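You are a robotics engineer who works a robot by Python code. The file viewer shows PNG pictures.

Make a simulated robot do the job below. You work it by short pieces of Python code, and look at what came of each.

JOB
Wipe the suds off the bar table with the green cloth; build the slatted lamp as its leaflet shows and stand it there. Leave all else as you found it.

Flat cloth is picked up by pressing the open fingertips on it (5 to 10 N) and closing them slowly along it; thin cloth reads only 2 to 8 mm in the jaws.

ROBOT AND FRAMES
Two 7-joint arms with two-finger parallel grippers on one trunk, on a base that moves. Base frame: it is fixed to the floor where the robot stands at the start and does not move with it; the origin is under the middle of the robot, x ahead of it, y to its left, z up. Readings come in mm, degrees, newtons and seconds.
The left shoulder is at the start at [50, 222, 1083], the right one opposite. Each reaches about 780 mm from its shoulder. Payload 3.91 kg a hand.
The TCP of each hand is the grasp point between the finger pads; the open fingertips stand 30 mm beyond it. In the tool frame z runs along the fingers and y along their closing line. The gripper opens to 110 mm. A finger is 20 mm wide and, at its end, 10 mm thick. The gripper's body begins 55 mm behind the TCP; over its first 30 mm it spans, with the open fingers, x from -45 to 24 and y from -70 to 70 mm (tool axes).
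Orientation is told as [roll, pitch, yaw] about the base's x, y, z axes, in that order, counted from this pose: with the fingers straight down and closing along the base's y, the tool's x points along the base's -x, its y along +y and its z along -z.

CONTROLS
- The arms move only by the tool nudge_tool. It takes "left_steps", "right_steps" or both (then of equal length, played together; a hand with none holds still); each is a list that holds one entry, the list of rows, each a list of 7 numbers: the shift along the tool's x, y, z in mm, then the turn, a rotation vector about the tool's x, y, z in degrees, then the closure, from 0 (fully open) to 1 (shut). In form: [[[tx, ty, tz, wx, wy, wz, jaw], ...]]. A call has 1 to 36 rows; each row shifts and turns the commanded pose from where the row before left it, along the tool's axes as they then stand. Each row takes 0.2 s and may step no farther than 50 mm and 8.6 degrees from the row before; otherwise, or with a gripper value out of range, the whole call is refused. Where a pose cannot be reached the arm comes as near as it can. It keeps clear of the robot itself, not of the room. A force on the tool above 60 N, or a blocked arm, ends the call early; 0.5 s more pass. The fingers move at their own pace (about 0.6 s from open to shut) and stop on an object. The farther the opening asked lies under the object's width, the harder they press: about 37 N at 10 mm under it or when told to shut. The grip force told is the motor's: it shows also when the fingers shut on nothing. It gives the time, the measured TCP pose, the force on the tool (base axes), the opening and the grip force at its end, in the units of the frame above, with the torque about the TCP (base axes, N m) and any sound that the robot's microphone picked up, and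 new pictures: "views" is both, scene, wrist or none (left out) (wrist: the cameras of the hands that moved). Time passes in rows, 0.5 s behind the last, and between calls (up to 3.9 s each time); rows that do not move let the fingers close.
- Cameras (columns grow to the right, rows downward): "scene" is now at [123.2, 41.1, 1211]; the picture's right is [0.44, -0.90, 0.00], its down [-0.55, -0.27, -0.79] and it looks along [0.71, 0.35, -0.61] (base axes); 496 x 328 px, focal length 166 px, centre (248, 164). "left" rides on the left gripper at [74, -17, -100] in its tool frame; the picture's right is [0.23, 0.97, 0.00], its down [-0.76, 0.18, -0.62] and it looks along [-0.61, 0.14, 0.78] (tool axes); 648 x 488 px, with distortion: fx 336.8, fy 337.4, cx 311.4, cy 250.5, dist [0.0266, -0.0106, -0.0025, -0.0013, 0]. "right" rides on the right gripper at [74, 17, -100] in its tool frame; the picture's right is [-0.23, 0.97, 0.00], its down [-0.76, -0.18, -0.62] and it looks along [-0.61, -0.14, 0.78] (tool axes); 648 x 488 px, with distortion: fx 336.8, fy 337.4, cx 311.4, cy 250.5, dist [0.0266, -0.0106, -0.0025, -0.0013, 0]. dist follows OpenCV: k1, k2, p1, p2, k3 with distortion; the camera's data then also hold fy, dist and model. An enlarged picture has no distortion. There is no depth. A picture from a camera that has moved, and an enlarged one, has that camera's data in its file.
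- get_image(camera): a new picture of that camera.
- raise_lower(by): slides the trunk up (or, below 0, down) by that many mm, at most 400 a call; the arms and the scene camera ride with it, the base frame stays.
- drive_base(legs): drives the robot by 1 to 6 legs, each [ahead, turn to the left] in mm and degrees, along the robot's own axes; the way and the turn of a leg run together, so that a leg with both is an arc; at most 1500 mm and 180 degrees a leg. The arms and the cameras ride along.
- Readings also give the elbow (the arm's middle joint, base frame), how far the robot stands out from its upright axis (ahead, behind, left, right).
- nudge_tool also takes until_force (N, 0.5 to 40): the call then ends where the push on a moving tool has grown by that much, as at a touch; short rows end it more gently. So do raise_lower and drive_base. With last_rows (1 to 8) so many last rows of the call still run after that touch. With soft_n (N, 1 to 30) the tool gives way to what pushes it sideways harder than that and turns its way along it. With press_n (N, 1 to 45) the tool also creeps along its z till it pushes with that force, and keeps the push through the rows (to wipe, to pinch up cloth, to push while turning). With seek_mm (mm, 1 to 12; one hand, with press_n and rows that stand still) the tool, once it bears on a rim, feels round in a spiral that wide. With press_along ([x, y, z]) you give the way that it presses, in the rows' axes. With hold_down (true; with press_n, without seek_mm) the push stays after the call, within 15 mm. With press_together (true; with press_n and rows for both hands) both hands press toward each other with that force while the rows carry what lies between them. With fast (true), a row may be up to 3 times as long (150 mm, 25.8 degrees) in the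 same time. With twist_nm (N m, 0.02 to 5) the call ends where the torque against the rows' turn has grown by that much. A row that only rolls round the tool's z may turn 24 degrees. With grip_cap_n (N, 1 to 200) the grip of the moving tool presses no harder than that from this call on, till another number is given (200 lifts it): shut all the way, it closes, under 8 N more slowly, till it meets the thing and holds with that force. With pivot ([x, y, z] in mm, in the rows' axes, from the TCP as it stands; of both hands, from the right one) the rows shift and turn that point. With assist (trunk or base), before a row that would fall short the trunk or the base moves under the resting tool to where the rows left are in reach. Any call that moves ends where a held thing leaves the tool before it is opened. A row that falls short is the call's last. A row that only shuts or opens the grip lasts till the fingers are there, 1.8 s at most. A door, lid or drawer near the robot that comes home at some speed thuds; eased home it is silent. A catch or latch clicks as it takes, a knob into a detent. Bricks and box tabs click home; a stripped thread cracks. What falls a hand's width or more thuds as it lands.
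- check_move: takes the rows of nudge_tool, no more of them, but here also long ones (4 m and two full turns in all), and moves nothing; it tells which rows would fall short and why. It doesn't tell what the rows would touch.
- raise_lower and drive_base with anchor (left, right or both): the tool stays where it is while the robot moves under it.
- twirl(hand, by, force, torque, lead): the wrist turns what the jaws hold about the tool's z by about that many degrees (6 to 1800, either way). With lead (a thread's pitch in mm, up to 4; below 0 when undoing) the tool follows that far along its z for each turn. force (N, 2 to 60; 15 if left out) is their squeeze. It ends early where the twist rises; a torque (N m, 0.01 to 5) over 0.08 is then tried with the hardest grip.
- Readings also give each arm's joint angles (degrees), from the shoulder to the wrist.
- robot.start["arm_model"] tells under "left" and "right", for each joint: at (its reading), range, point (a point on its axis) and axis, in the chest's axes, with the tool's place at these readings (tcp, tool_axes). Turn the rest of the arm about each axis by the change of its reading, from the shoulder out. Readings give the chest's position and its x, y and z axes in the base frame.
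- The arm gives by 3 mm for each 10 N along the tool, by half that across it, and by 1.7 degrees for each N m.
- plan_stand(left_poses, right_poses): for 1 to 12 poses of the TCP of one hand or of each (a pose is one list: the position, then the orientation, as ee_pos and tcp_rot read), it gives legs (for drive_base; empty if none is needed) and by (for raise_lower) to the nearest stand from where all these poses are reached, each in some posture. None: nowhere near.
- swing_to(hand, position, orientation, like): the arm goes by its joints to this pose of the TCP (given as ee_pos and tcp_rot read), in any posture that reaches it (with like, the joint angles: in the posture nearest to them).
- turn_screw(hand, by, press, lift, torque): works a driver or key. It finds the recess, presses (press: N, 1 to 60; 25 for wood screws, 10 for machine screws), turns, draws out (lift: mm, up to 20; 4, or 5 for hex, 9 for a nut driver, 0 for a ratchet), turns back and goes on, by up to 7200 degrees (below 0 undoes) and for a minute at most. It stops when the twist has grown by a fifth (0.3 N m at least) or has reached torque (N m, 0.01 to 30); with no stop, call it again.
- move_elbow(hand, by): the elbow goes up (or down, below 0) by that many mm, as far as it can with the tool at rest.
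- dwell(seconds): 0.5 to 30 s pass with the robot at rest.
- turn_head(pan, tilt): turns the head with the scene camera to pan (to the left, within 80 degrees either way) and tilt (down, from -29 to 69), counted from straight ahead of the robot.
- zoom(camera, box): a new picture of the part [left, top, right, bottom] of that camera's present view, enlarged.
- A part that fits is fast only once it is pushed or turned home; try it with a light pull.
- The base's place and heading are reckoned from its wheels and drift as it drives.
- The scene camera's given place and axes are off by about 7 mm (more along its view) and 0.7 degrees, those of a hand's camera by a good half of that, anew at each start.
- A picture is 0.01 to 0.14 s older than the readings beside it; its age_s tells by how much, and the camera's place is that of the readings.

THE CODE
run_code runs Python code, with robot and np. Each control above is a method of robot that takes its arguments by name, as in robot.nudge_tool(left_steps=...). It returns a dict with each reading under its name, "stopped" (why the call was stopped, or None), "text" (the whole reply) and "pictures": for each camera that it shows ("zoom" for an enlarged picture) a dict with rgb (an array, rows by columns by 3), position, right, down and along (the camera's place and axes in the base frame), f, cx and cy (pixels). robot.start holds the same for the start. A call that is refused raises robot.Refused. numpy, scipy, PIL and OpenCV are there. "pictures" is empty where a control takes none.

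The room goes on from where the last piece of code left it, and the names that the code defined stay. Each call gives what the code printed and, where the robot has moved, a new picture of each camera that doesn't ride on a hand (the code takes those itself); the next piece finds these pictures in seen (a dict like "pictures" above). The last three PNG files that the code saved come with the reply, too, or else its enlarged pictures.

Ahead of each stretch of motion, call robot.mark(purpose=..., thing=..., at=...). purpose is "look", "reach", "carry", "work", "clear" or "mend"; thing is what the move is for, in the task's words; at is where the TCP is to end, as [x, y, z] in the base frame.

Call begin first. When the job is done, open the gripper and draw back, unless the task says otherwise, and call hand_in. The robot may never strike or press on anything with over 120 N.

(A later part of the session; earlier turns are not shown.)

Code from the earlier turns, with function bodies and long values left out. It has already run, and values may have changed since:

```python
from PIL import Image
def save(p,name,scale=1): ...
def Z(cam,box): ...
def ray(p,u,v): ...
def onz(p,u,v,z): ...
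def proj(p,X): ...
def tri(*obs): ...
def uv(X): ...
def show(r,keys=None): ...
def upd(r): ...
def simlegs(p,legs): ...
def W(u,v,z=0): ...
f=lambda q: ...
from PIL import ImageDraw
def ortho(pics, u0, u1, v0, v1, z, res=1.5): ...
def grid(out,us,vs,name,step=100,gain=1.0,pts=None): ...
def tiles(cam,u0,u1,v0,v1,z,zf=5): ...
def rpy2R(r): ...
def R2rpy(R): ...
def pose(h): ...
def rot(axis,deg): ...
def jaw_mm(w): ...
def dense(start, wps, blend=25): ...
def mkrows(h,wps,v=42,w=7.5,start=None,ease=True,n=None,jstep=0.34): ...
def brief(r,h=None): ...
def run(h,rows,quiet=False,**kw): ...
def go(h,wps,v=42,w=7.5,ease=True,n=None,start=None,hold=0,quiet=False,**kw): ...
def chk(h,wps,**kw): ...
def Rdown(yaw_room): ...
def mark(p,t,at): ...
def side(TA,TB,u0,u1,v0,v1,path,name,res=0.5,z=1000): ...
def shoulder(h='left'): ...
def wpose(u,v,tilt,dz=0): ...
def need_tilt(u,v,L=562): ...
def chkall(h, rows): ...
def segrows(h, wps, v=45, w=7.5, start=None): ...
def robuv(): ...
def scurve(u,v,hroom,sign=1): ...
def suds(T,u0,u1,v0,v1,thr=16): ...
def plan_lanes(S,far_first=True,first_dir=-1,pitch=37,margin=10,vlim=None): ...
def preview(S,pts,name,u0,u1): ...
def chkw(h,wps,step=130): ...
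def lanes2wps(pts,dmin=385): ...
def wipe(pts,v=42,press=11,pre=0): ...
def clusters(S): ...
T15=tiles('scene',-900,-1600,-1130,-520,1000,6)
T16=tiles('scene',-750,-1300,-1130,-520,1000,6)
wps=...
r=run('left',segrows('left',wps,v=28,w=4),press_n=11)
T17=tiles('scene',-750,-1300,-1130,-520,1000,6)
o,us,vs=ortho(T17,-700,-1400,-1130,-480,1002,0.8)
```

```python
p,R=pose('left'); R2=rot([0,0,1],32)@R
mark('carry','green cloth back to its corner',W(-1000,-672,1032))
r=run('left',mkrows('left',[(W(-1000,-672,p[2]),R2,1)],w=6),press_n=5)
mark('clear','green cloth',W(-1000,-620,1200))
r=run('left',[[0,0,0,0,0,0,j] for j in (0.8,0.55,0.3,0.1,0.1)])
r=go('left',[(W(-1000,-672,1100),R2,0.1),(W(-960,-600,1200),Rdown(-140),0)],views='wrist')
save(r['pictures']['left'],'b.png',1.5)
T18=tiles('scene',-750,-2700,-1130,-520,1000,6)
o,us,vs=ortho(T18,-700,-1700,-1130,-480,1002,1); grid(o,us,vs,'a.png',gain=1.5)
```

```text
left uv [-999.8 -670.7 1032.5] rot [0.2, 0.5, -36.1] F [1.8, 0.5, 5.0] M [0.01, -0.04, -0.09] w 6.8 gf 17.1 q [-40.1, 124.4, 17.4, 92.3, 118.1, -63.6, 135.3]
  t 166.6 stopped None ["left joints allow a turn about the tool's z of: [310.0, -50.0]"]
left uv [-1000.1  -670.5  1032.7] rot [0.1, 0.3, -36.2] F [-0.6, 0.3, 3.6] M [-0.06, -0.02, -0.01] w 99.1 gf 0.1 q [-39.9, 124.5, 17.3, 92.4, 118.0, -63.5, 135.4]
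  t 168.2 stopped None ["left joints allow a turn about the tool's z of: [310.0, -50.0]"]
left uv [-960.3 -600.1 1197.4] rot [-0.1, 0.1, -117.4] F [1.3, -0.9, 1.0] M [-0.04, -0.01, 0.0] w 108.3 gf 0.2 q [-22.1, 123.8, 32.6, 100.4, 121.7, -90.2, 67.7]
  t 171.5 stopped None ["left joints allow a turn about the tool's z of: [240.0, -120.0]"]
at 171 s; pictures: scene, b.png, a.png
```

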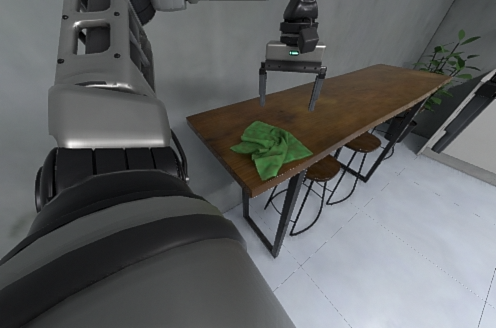

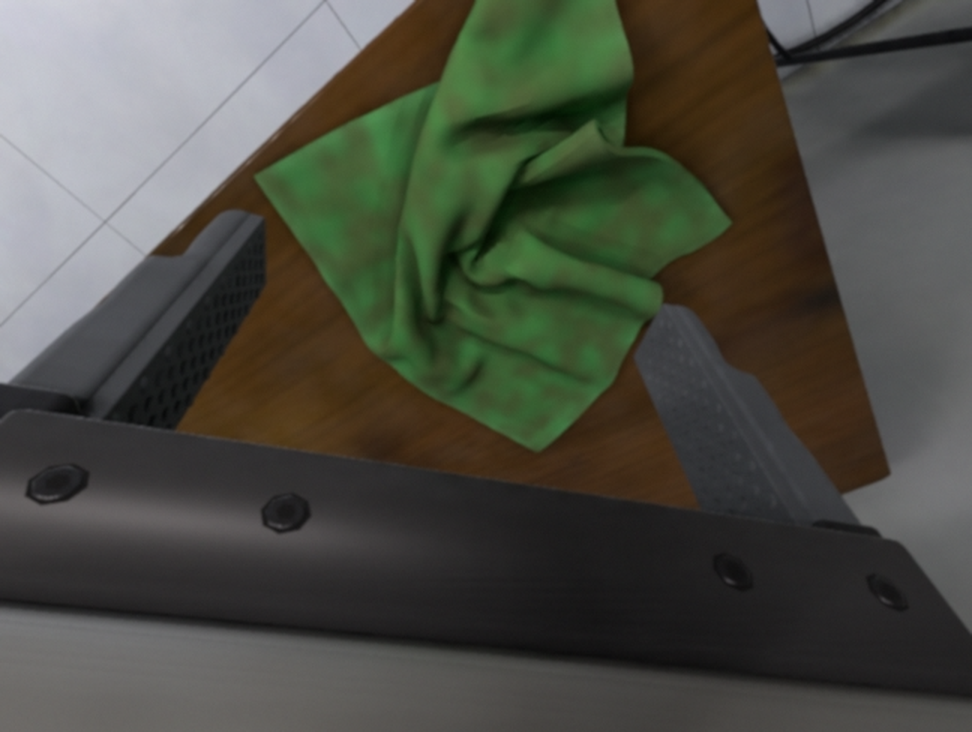

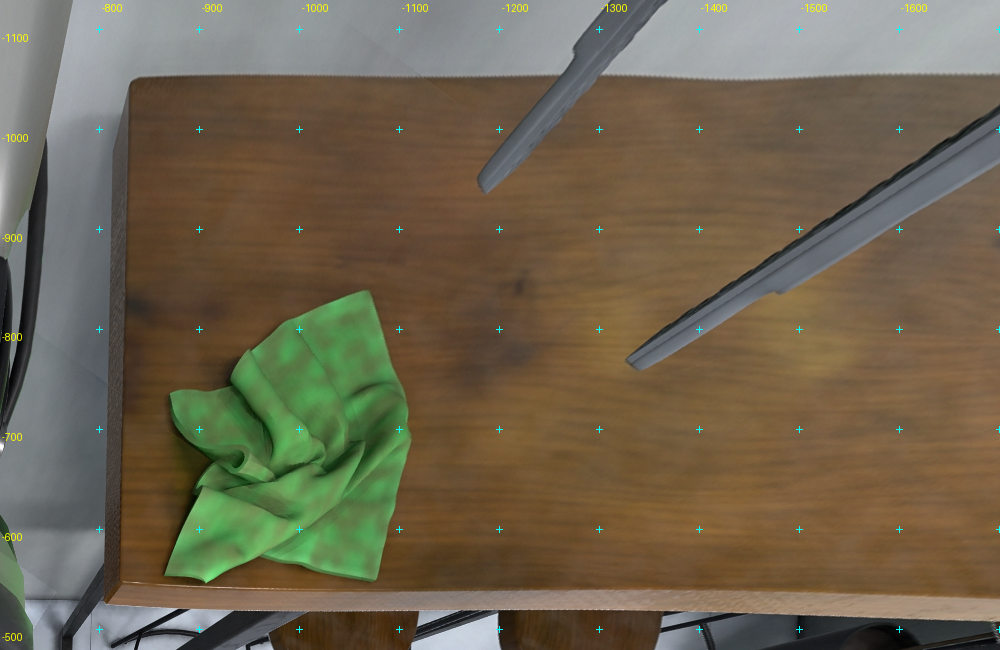

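```python
o,us,vs=ortho(T18,-1650,-2700,-1130,-480,1002,1); grid(o,us,vs,'b.png',gain=1.5)
mark('reach','lamp parts on the bench',W(480,330,1200))
robot.turn_head(pan=0,tilt=40)
r=upd(robot.drive_base(legs=[[0,-139],[640,-40]])); brief(r); print(robuv())
S1=r['pictures']['scene']; save(S1,'a.png',2)
```

```text
left uv [ 393.1  330.5 1197.3] rot [0.0, 0.0, 64.9] F [-0.3, -0.6, -0.4] M [0.0, -0.01, 0.0] w 108.3 gf 0.0 q [-22.0, 123.8, 32.6, 100.4, 121.7, -90.2, 67.4]
right uv [ 410.5   -7.6 1234.1] rot [0.1, 0.0, 23.9] F [0.2, -0.5, 1.1] M [-0.01, 0.0, 0.0] w 109.7 gf 0.0 q [105.2, 7.2, -69.7, 80.9, -77.4, 113.7, -100.8]
  t 182.7 stopped None []
[  4.92 -34.74   1.67]
at 183 s; pictures: scene, b.png, a.png
```

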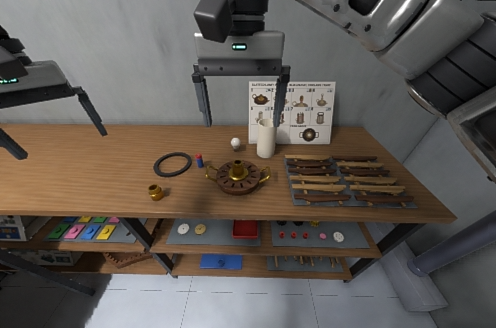

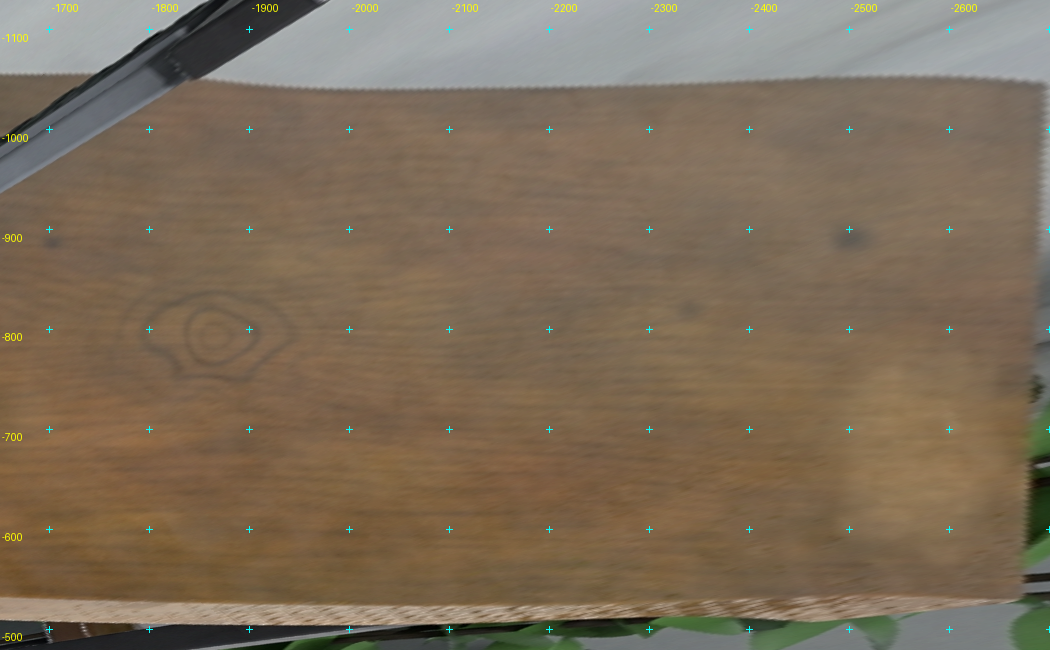

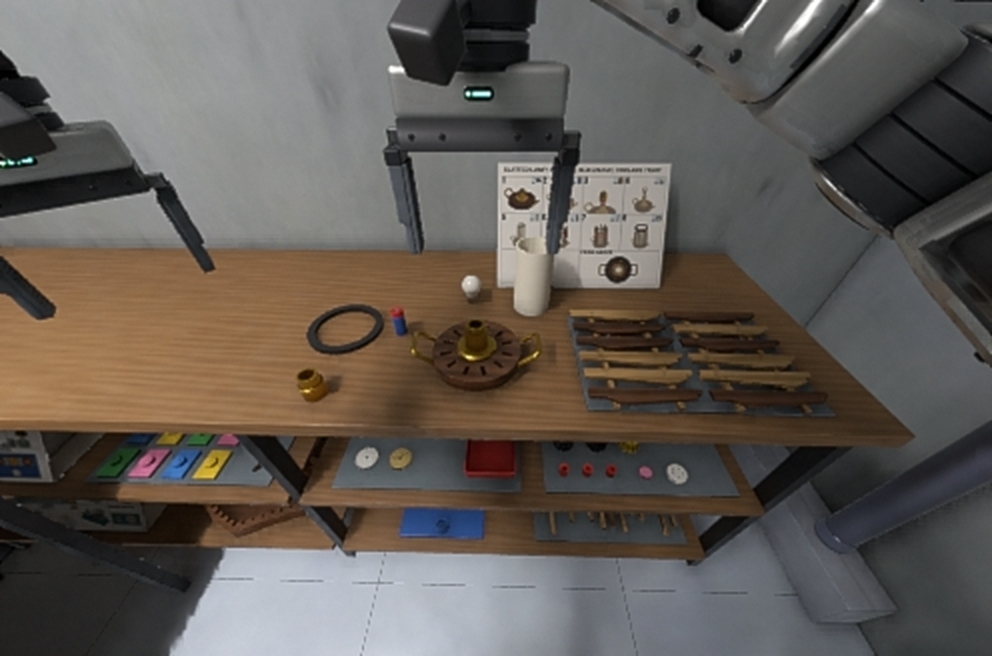

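```python
Z1={}
Z1['leaf']=Z('scene',[244,78,342,146]); save(Z1['leaf'],'a.png',2.5)
Z1['l2']=Z('scene',[246,80,296,113]); save(Z1['l2'],'b.png',2)
Z1['l3']=Z('scene',[286,84,340,146]); save(Z1['l3'],'c.png',2)
for n,b in dict(parts=[140,110,300,216],slats=[278,130,428,229],base=[196,145,279,200],lft=[135,145,218,205],sl1=[280,150,363,210],sl2=[335,150,420,210],dif=[215,112,298,167]).items():
    Z1[n]=Z('scene',b)
```

```text
at 183 s; pictures: a.png, b.png, c.png
```

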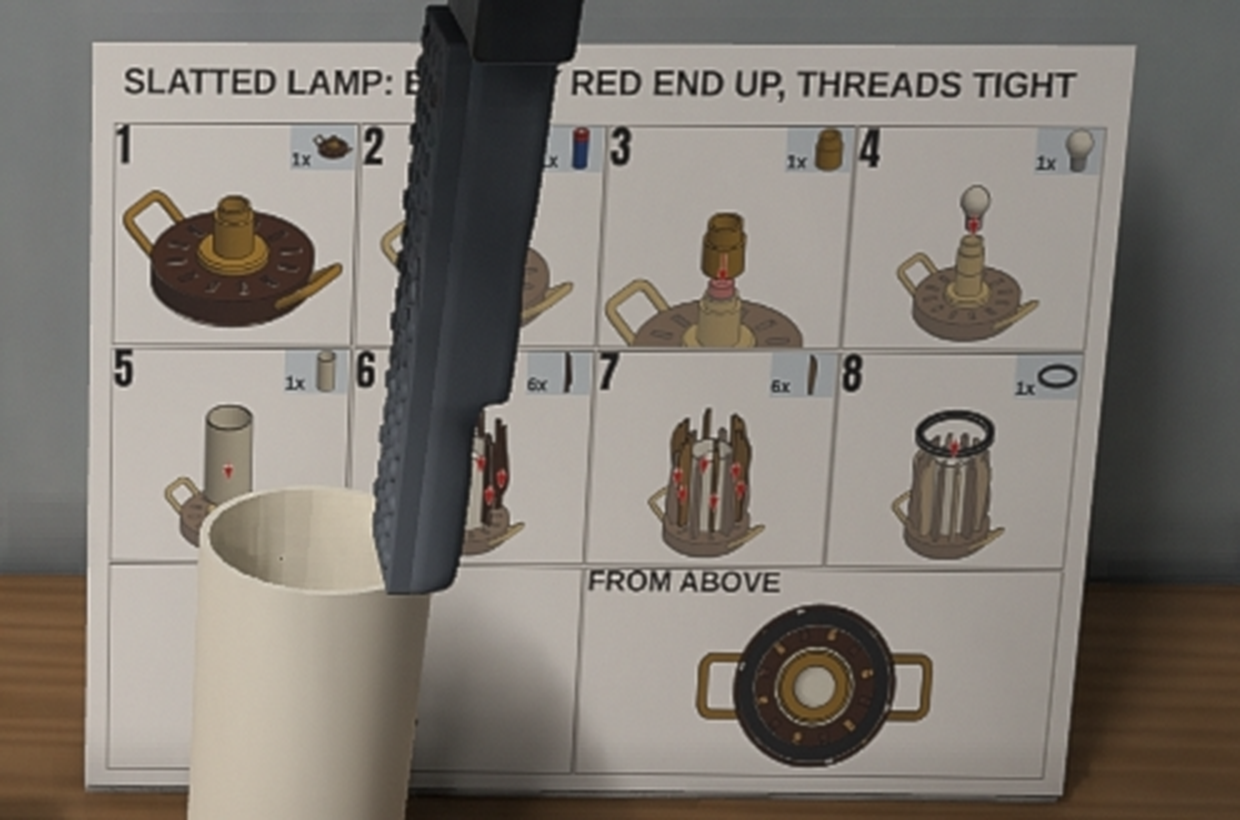

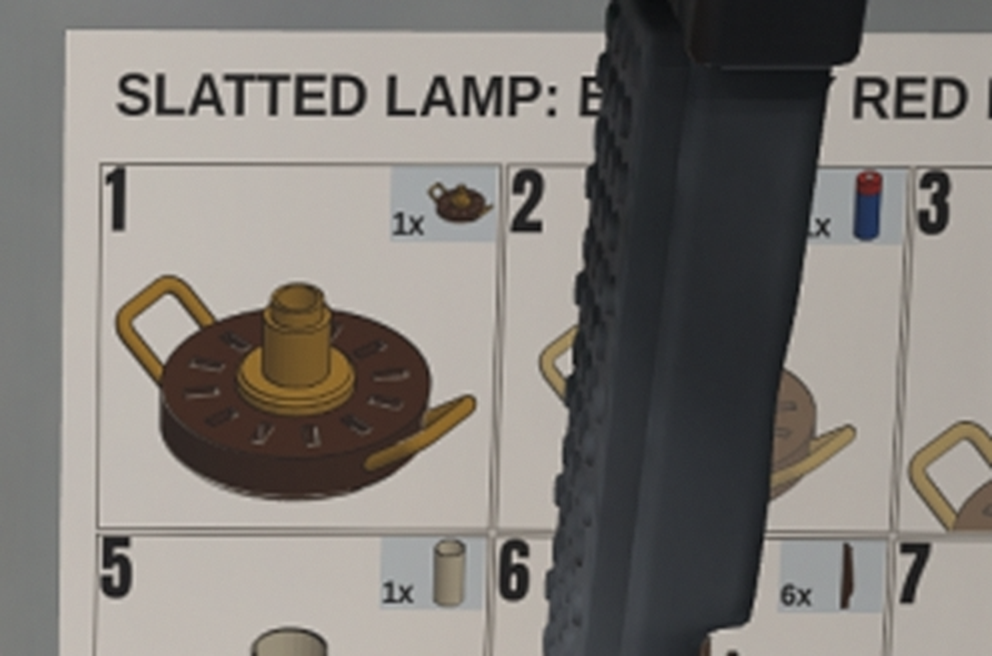

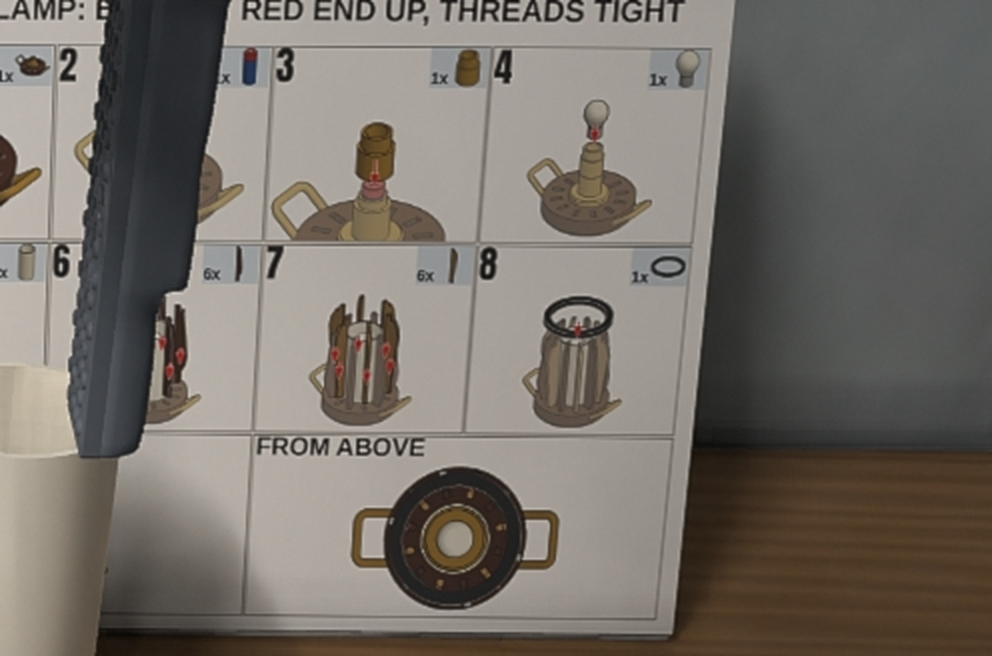

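```python
save(Z1['sl1'],'a.png',2.4); save(Z1['sl2'],'b.png',2.4); save(Z1['base'],'c.png',2.2)
```

```text
at 183 s; pictures: a.png, b.png, c.png
```

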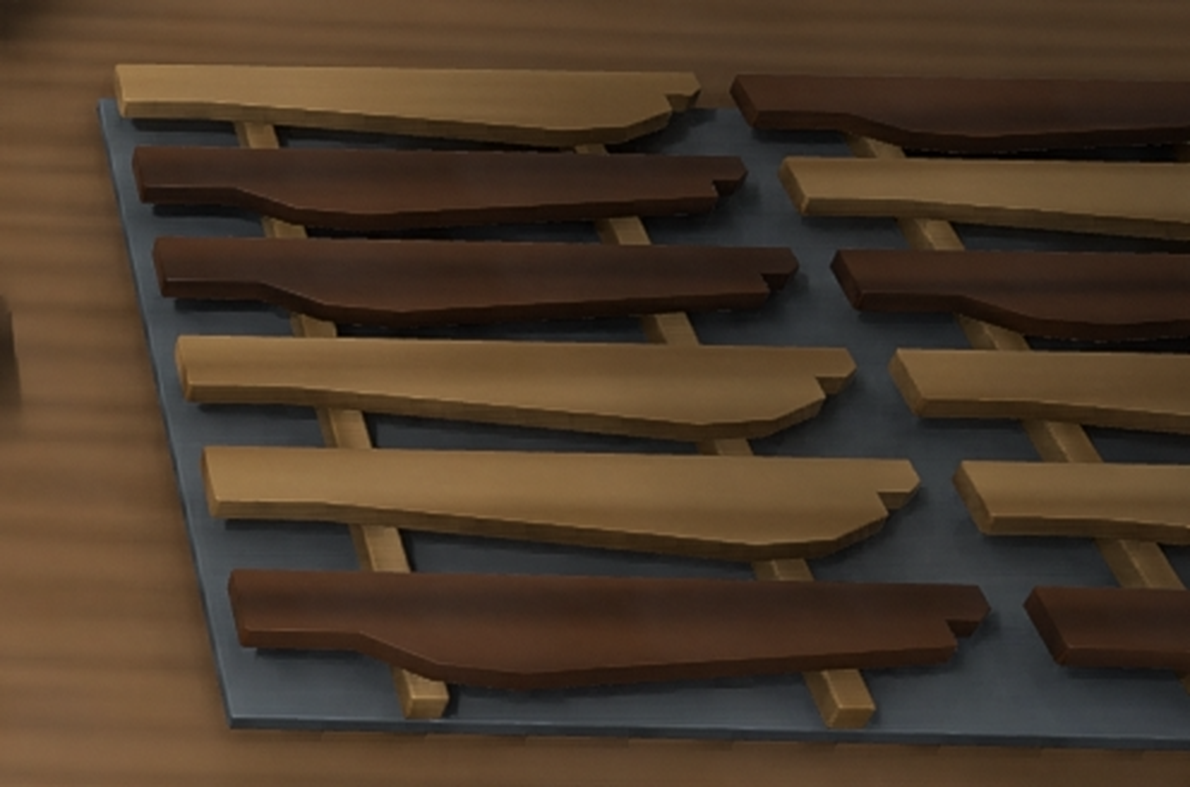

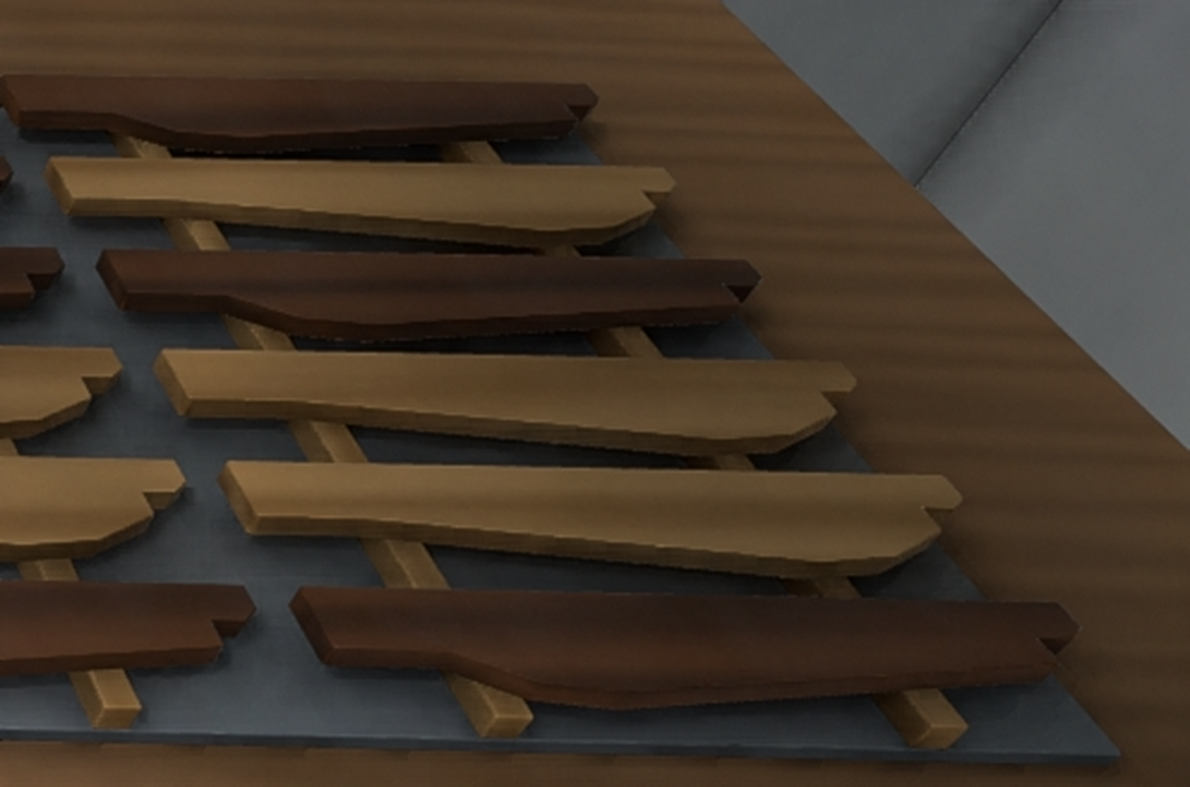

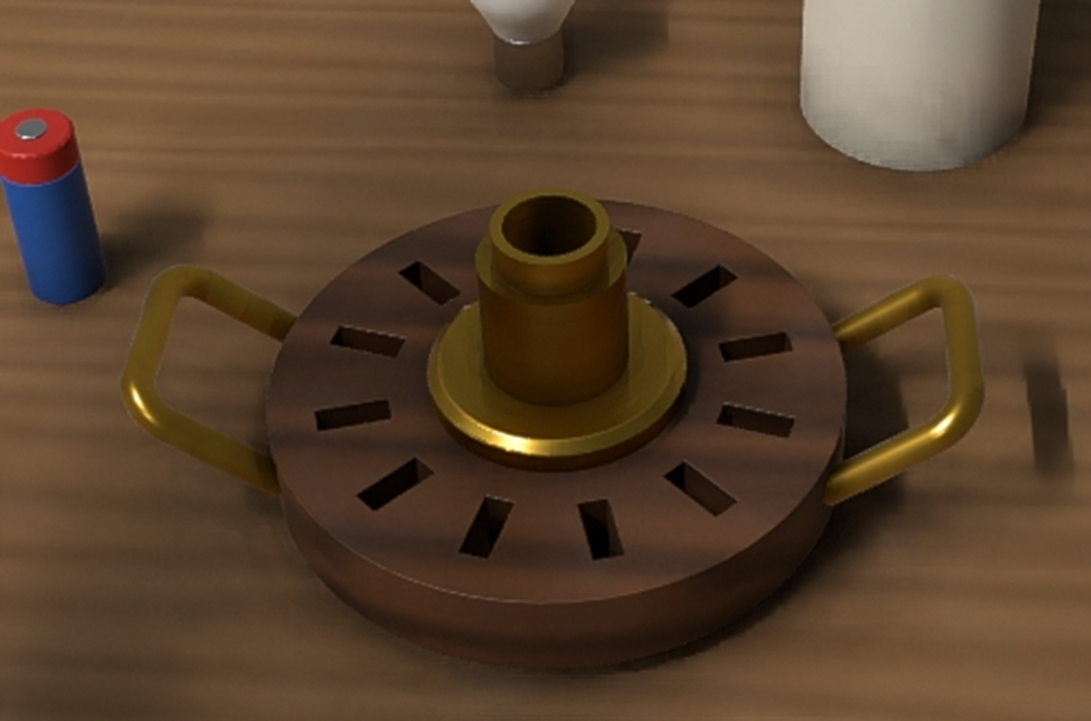

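```python
ZB=880
for n,(x,y) in dict(e1=(0,216),e2=(456,219),w1=(0,124),w2=(363,127)).items(): print(n,uv(onz(S1,x,y,ZB)))
o,us,vs=ortho([S1,Z1['parts'],Z1['slats'],Z1['base'],Z1['sl1'],Z1['sl2']],950,400,450,-650,897,1.0)
def gridT(o,us,vs,name,step=50,gain=1.0):
    # u upward, v to the left
    im=Image.fromarray(np.clip(o.transpose(1,0,2)*float(gain),0,255).astype(np.uint8)); d=ImageDraw.Draw(im)
    fu=lambda u:(u-us[0])/(us[-1]-us[0])*(len(us)-1); fv=lambda v:(v-vs[0])/(vs[-1]-vs[0])*(len(vs)-1)
    U_=np.arange(np.ceil(min(us)/step)*step,max(us),step); V_=np.arange(np.ceil(min(vs)/step)*step,max(vs),step)
    for u in U_:
        d.text((2,fu(u)-5),str(int(u)),fill=(255,255,0))
        for v in V_: d.line([fv(v)-3,fu(u),fv(v)+3,fu(u)],fill=(0,255,255)); d.line([fv(v),fu(u)-3,fv(v),fu(u)+3],fill=(0,255,255))
    for v in V_: d.text((fv(v)-8,2),str(int(v)),fill=(255,255,0))
    im.save(name)
gridT(o,us,vs,'a.png',gain=1.3)
save(robot.get_image(camera='right')['pictures']['right'],'b.png',1.5)
save(robot.get_image(camera='left')['pictures']['left'],'c.png',1.5)
```

```text
e1 [412.89 765.54 880.  ]
e2 [ 442.86 -668.79  880.  ]
w1 [1025.42 1505.66  880.  ]
w2 [1048.78 -681.8   880.  ]
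at 183 s; pictures: a.png, b.png, c.png
```

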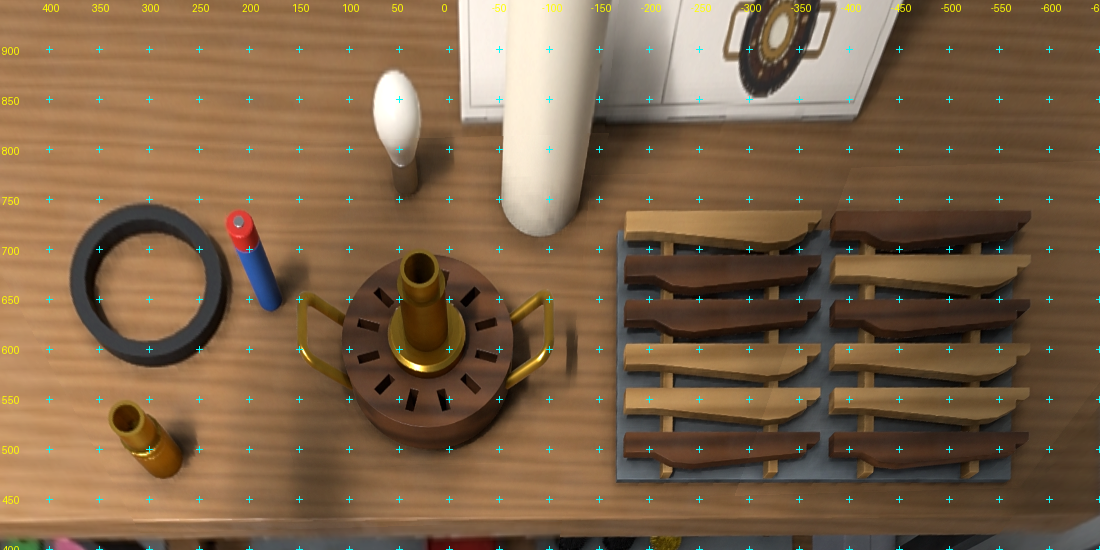

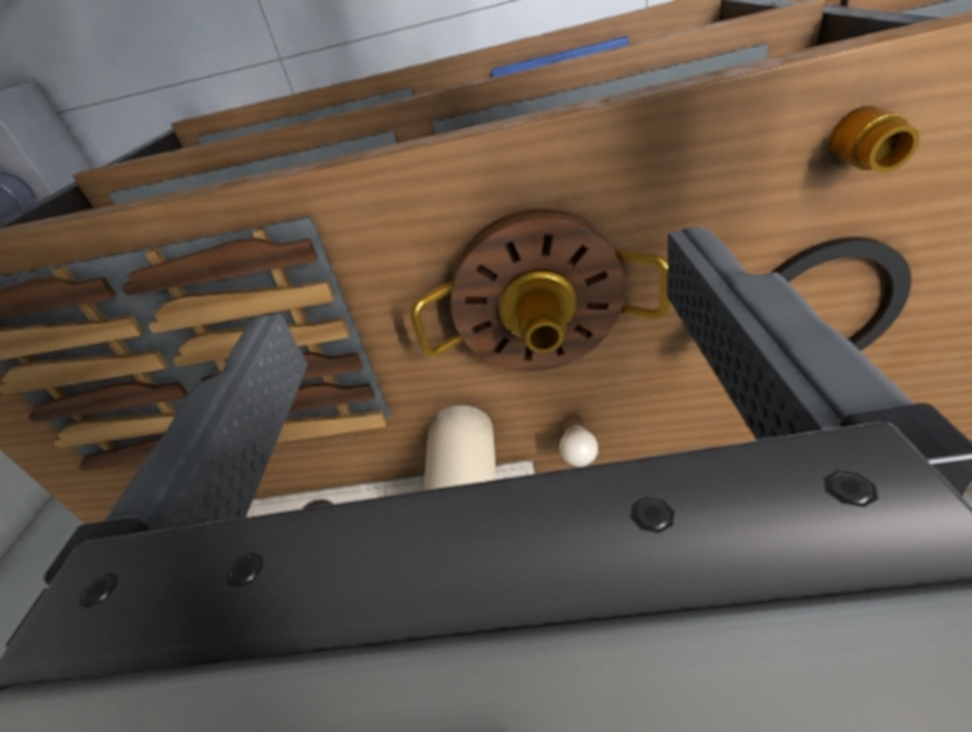

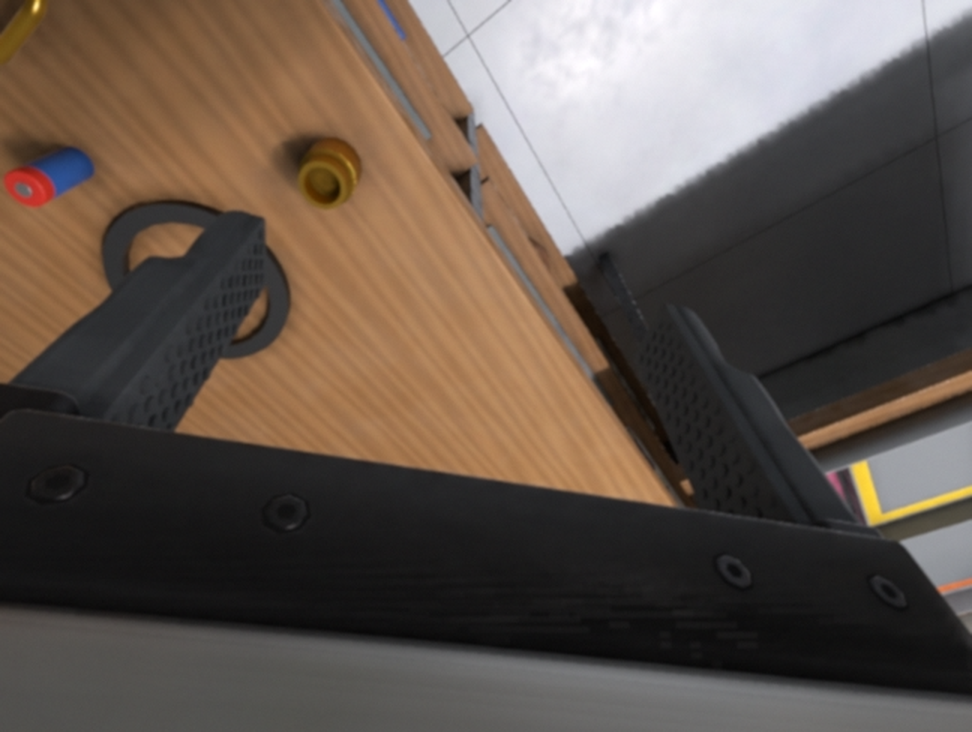

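```python
R1=robot.get_image(camera='right')['pictures']['right']; L1=robot.get_image(camera='left')['pictures']['left']
mark('reach','lamp parts on the bench',W(573,335,1140))
r=upd(robot.drive_base(legs=[[175,-0.5]]))
r=upd(robot.raise_lower(by=-55))
r=upd(robot.turn_head(pan=-5,tilt=48)); brief(r); print(robuv(),r['chest position'])
S2=r['pictures']['scene']; save(S2,'a.png',2)
R2_=robot.get_image(camera='right')['pictures']['right']; L2=robot.get_image(camera='left')['pictures']['left']
save(R2_,'b.png',1.5); save(L2,'c.png',1.5)
```

```text
left uv [ 552.1  328.9 1142.7] rot [-0.1, 0.1, 64.4] F [-0.2, 0.3, -1.0] M [0.0, -0.01, -0.02] w 108.3 gf 0.0 q [-22.1, 123.7, 32.5, 100.5, 121.6, -90.1, 67.5]
right uv [ 566.    -8.3 1180. ] rot [0.1, 0.0, 23.3] F [-0.1, 0.0, 0.5] M [0.01, -0.02, -0.03] w 109.7 gf 0.0 q [104.9, 7.2, -69.5, 81.1, -77.7, 113.7, -100.8]
  t 190.8 stopped None ['stops so far: 1']
[163.06 -30.03   0.97] [162.1, 35.4, 1167.6]
at 191 s; pictures: scene, a.png, b.png, c.png
```

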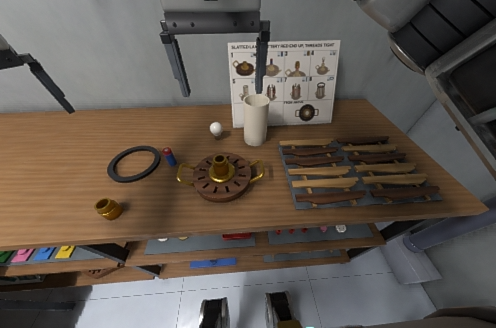

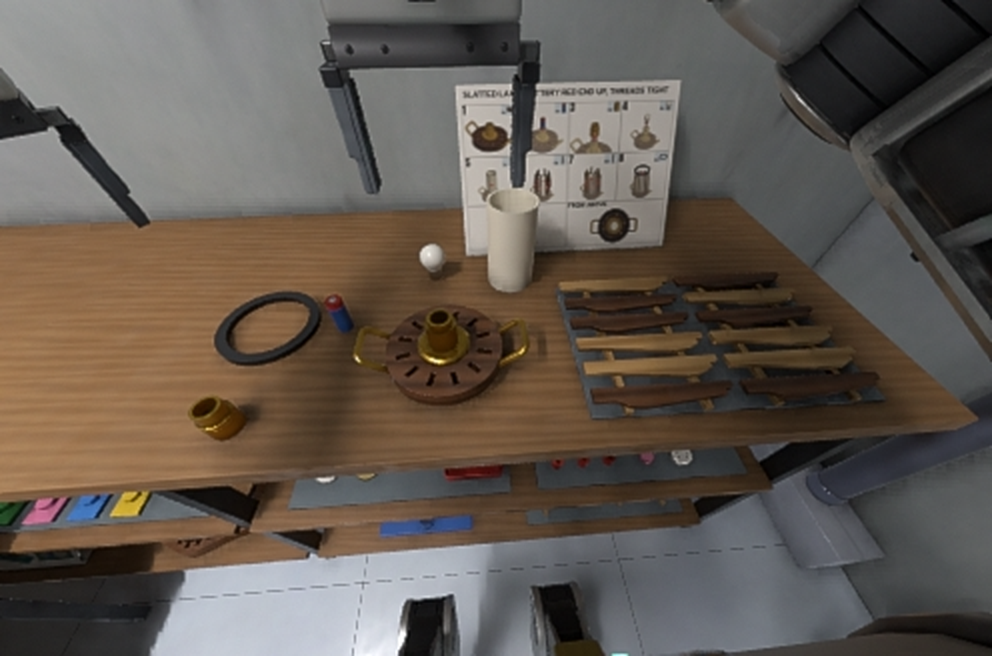

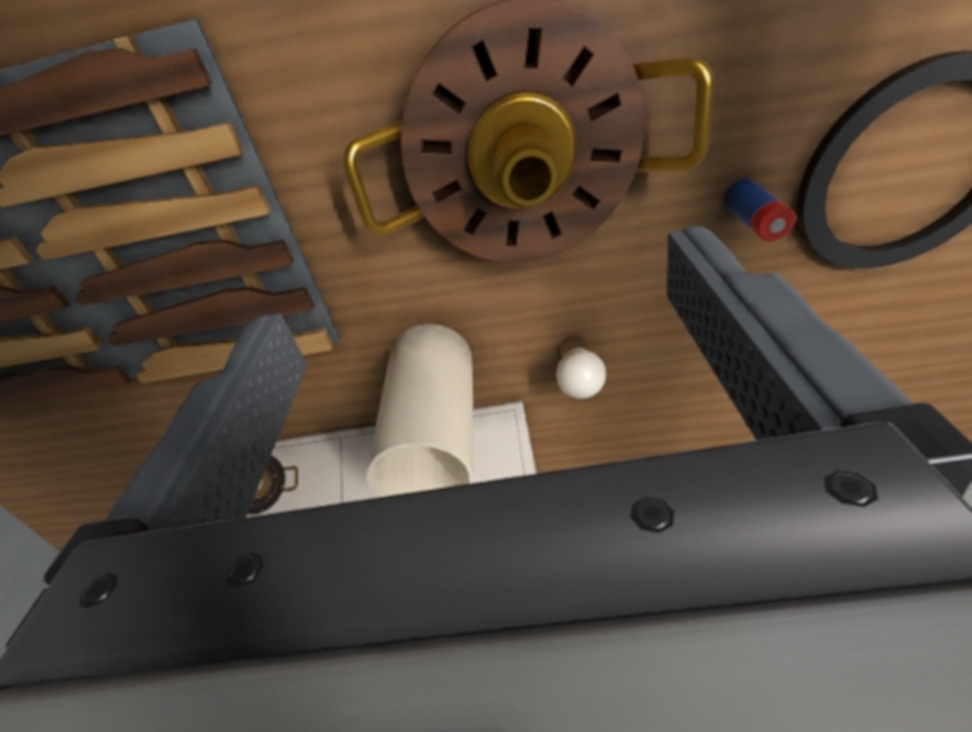

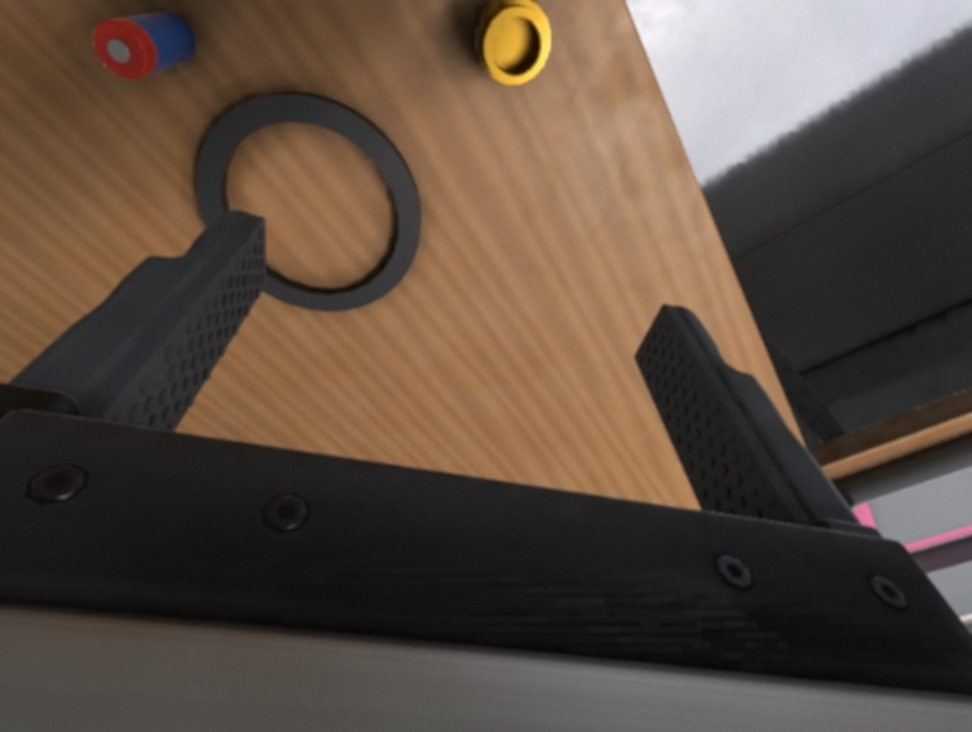

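```python
save(Z('scene',[140,215,360,328]),'a.png',2.2)
print(S2['position'],uv(S2['position']))
for z in (100,200,300,400,500,600,700): print(z,uv(onz(S2,215,299,z)).round(),uv(onz(S2,277,293,z)).round(),uv(onz(S2,245,271,z)).round(),uv(onz(S2,245,254,z)).round())
print('low shelf corner',tri((S1,351,279),(S2,349,262)))
print('mid shelf corner',tri((S1,381,255),(S2,386,243)))
print('top corner',tri((S1,456,219),(S2,488,210)))
print(r['text'])
```

```text
[ 278.5   78.  1279.6] [ 287.31  -33.18 1279.6 ]
100 [362. 144. 100.] [ 364. -202.  100.] [482. -29. 100.] [575. -34. 100.]
200 [356. 129. 200.] [ 358. -188.  200.] [465. -29. 200.] [551. -34. 200.]
300 [349. 114. 300.] [ 351. -173.  300.] [449. -29. 300.] [526. -34. 300.]
400 [343.  99. 400.] [ 345. -159.  400.] [432. -30. 400.] [502. -34. 400.]
500 [337.  84. 500.] [ 338. -145.  500.] [416. -30. 500.] [477. -34. 500.]
600 [330.  69. 600.] [ 332. -130.  600.] [399. -30. 600.] [453. -34. 600.]
700 [324.  54. 700.] [ 325. -116.  700.] [383. -31. 700.] [429. -34. 700.]
low shelf corner (array([ 672.48, -404.44,  191.02]), [0.1, 0.1])
mid shelf corner (array([ 670.64, -402.81,  538.9 ]), [0.4, 0.4])
top corner (array([ 668.21, -456.26,  875.34]), [0.0, 0.0])
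time: 190.8
left_ee_pos: [386.6, 513.4, 1142.7]
left_tcp_rot: [-0.1, 0.1, 64.4]
left_contact_force: [-0.2, 0.3, -1.0]
left_moment: [0.0, -0.01, -0.02]
left_grip_width: 108.3
left_grip_force: 0.0
left_joint angles: [-22.1, 123.7, 32.5, 100.5, 121.6, -90.1, 67.5]
left_elbow: [99.7, 513.9, 1324.3]
right_ee_pos: [527.1, 206.5, 1180.0]
right_tcp_rot: [0.1, 0.0, 23.3]
right_contact_force: [-0.1, 0.0, 0.5]
right_moment: [0.01, -0.02, -0.03]
right_grip_width: 109.7
right_grip_force: 0.0
right_joint angles: [104.9, 7.2, -69.5, 81.1, -77.7, 113.7, -100.8]
right_elbow: [564.0, -49.8, 1248.0]
trunk travel left (down, up): [-408.0, 75.0]
robot x, y, heading: [162.3, 33.9, 23.2]
stands out: [451.0, 293.0, 537.0, 307.0]
chest position: [162.1, 35.4, 1167.6]
chest axes: [[0.9183, 0.3958, 0.0], [-0.3958, 0.9183, 0.0], [0.0, 0.0, 1.0]]
head pan, tilt: [-5.1, 47.9]
stops so far: 1
at 191 s; pictures: a.png
```

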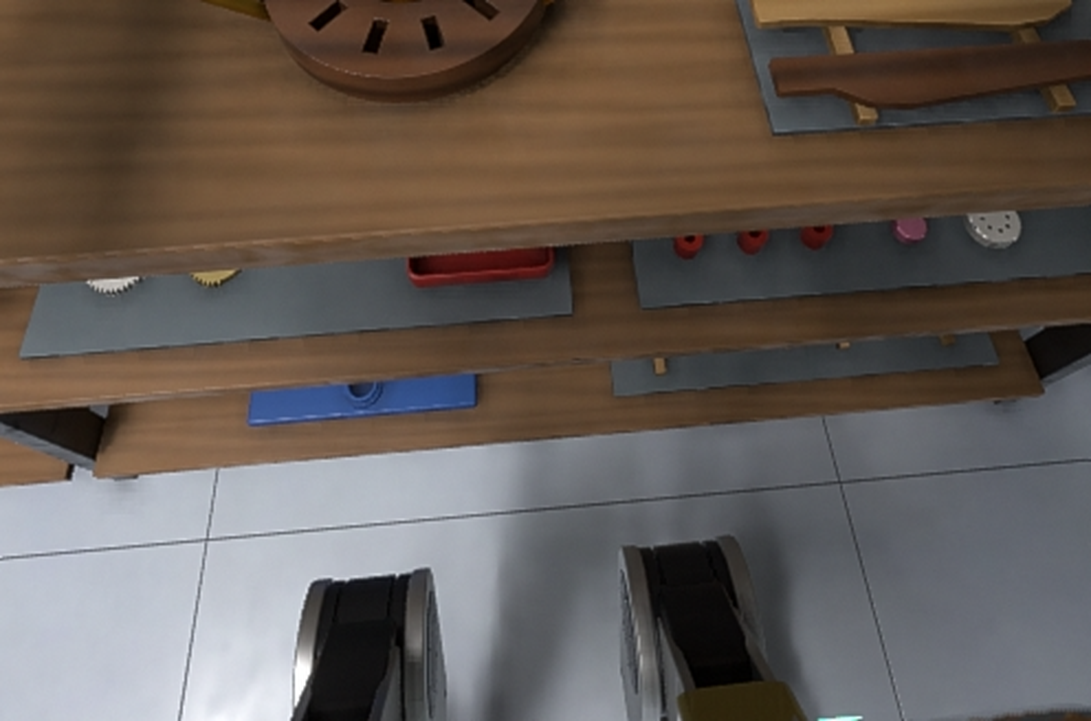

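```python
def zoomat(cam,X,mm=None,zf=None,p=None):
    if p is None: p=robot.get_image(camera=cam)['pictures'][cam]
    h,w=p['rgb'].shape[:2]; c=proj(p,X)
    if zf is None: zf=min(6,h/(mm*p['f']/np.linalg.norm(np.array(X)-p['position'])))
    bw,bh=w/zf,h/zf
    l=np.clip(c[0]-bw/2,0,w-bw); t=np.clip(c[1]-bh/2,0,h-bh)
    return Z(cam,[int(round(l)),int(round(t)),int(round(l+bw)),int(round(t+bh))])
A={}
A['Rb']=Z('right',[225,0,480,192]); A['Sb']=Z('scene',[172,145,272,211])
save(A['Rb'],'a.png',2); save(A['Sb'],'b.png',2.5)
A['leaf']=Z('scene',[224,38,344,130]); save(A['leaf'],'c.png',2.5)
for k in ('Rb','Sb'): print({a:b for a,b in A[k].items() if a!='rgb'},A[k]['rgb'].shape)
```

```text
{'position': array([ 452.9,  194.2, 1280.7]), 'right': array([-0.18,  0.98,  0.  ]), 'down': array([0.77, 0.14, 0.62]), 'along': array([ 0.61,  0.11, -0.78]), 'f': 860.2, 'cx': 219.6, 'cy': 631.6, 'age_s': 0.101} (488, 648, 3)
{'position': array([ 278.5,   78. , 1279.6]), 'right': array([ 0.31, -0.95,  0.  ]), 'down': array([-0.7 , -0.23, -0.67]), 'along': array([ 0.64,  0.21, -0.74]), 'f': 824.4, 'cx': 377.0, 'cy': 94.6, 'age_s': 0.108} (328, 496, 3)
at 191 s; pictures: a.png, b.png, c.png
```

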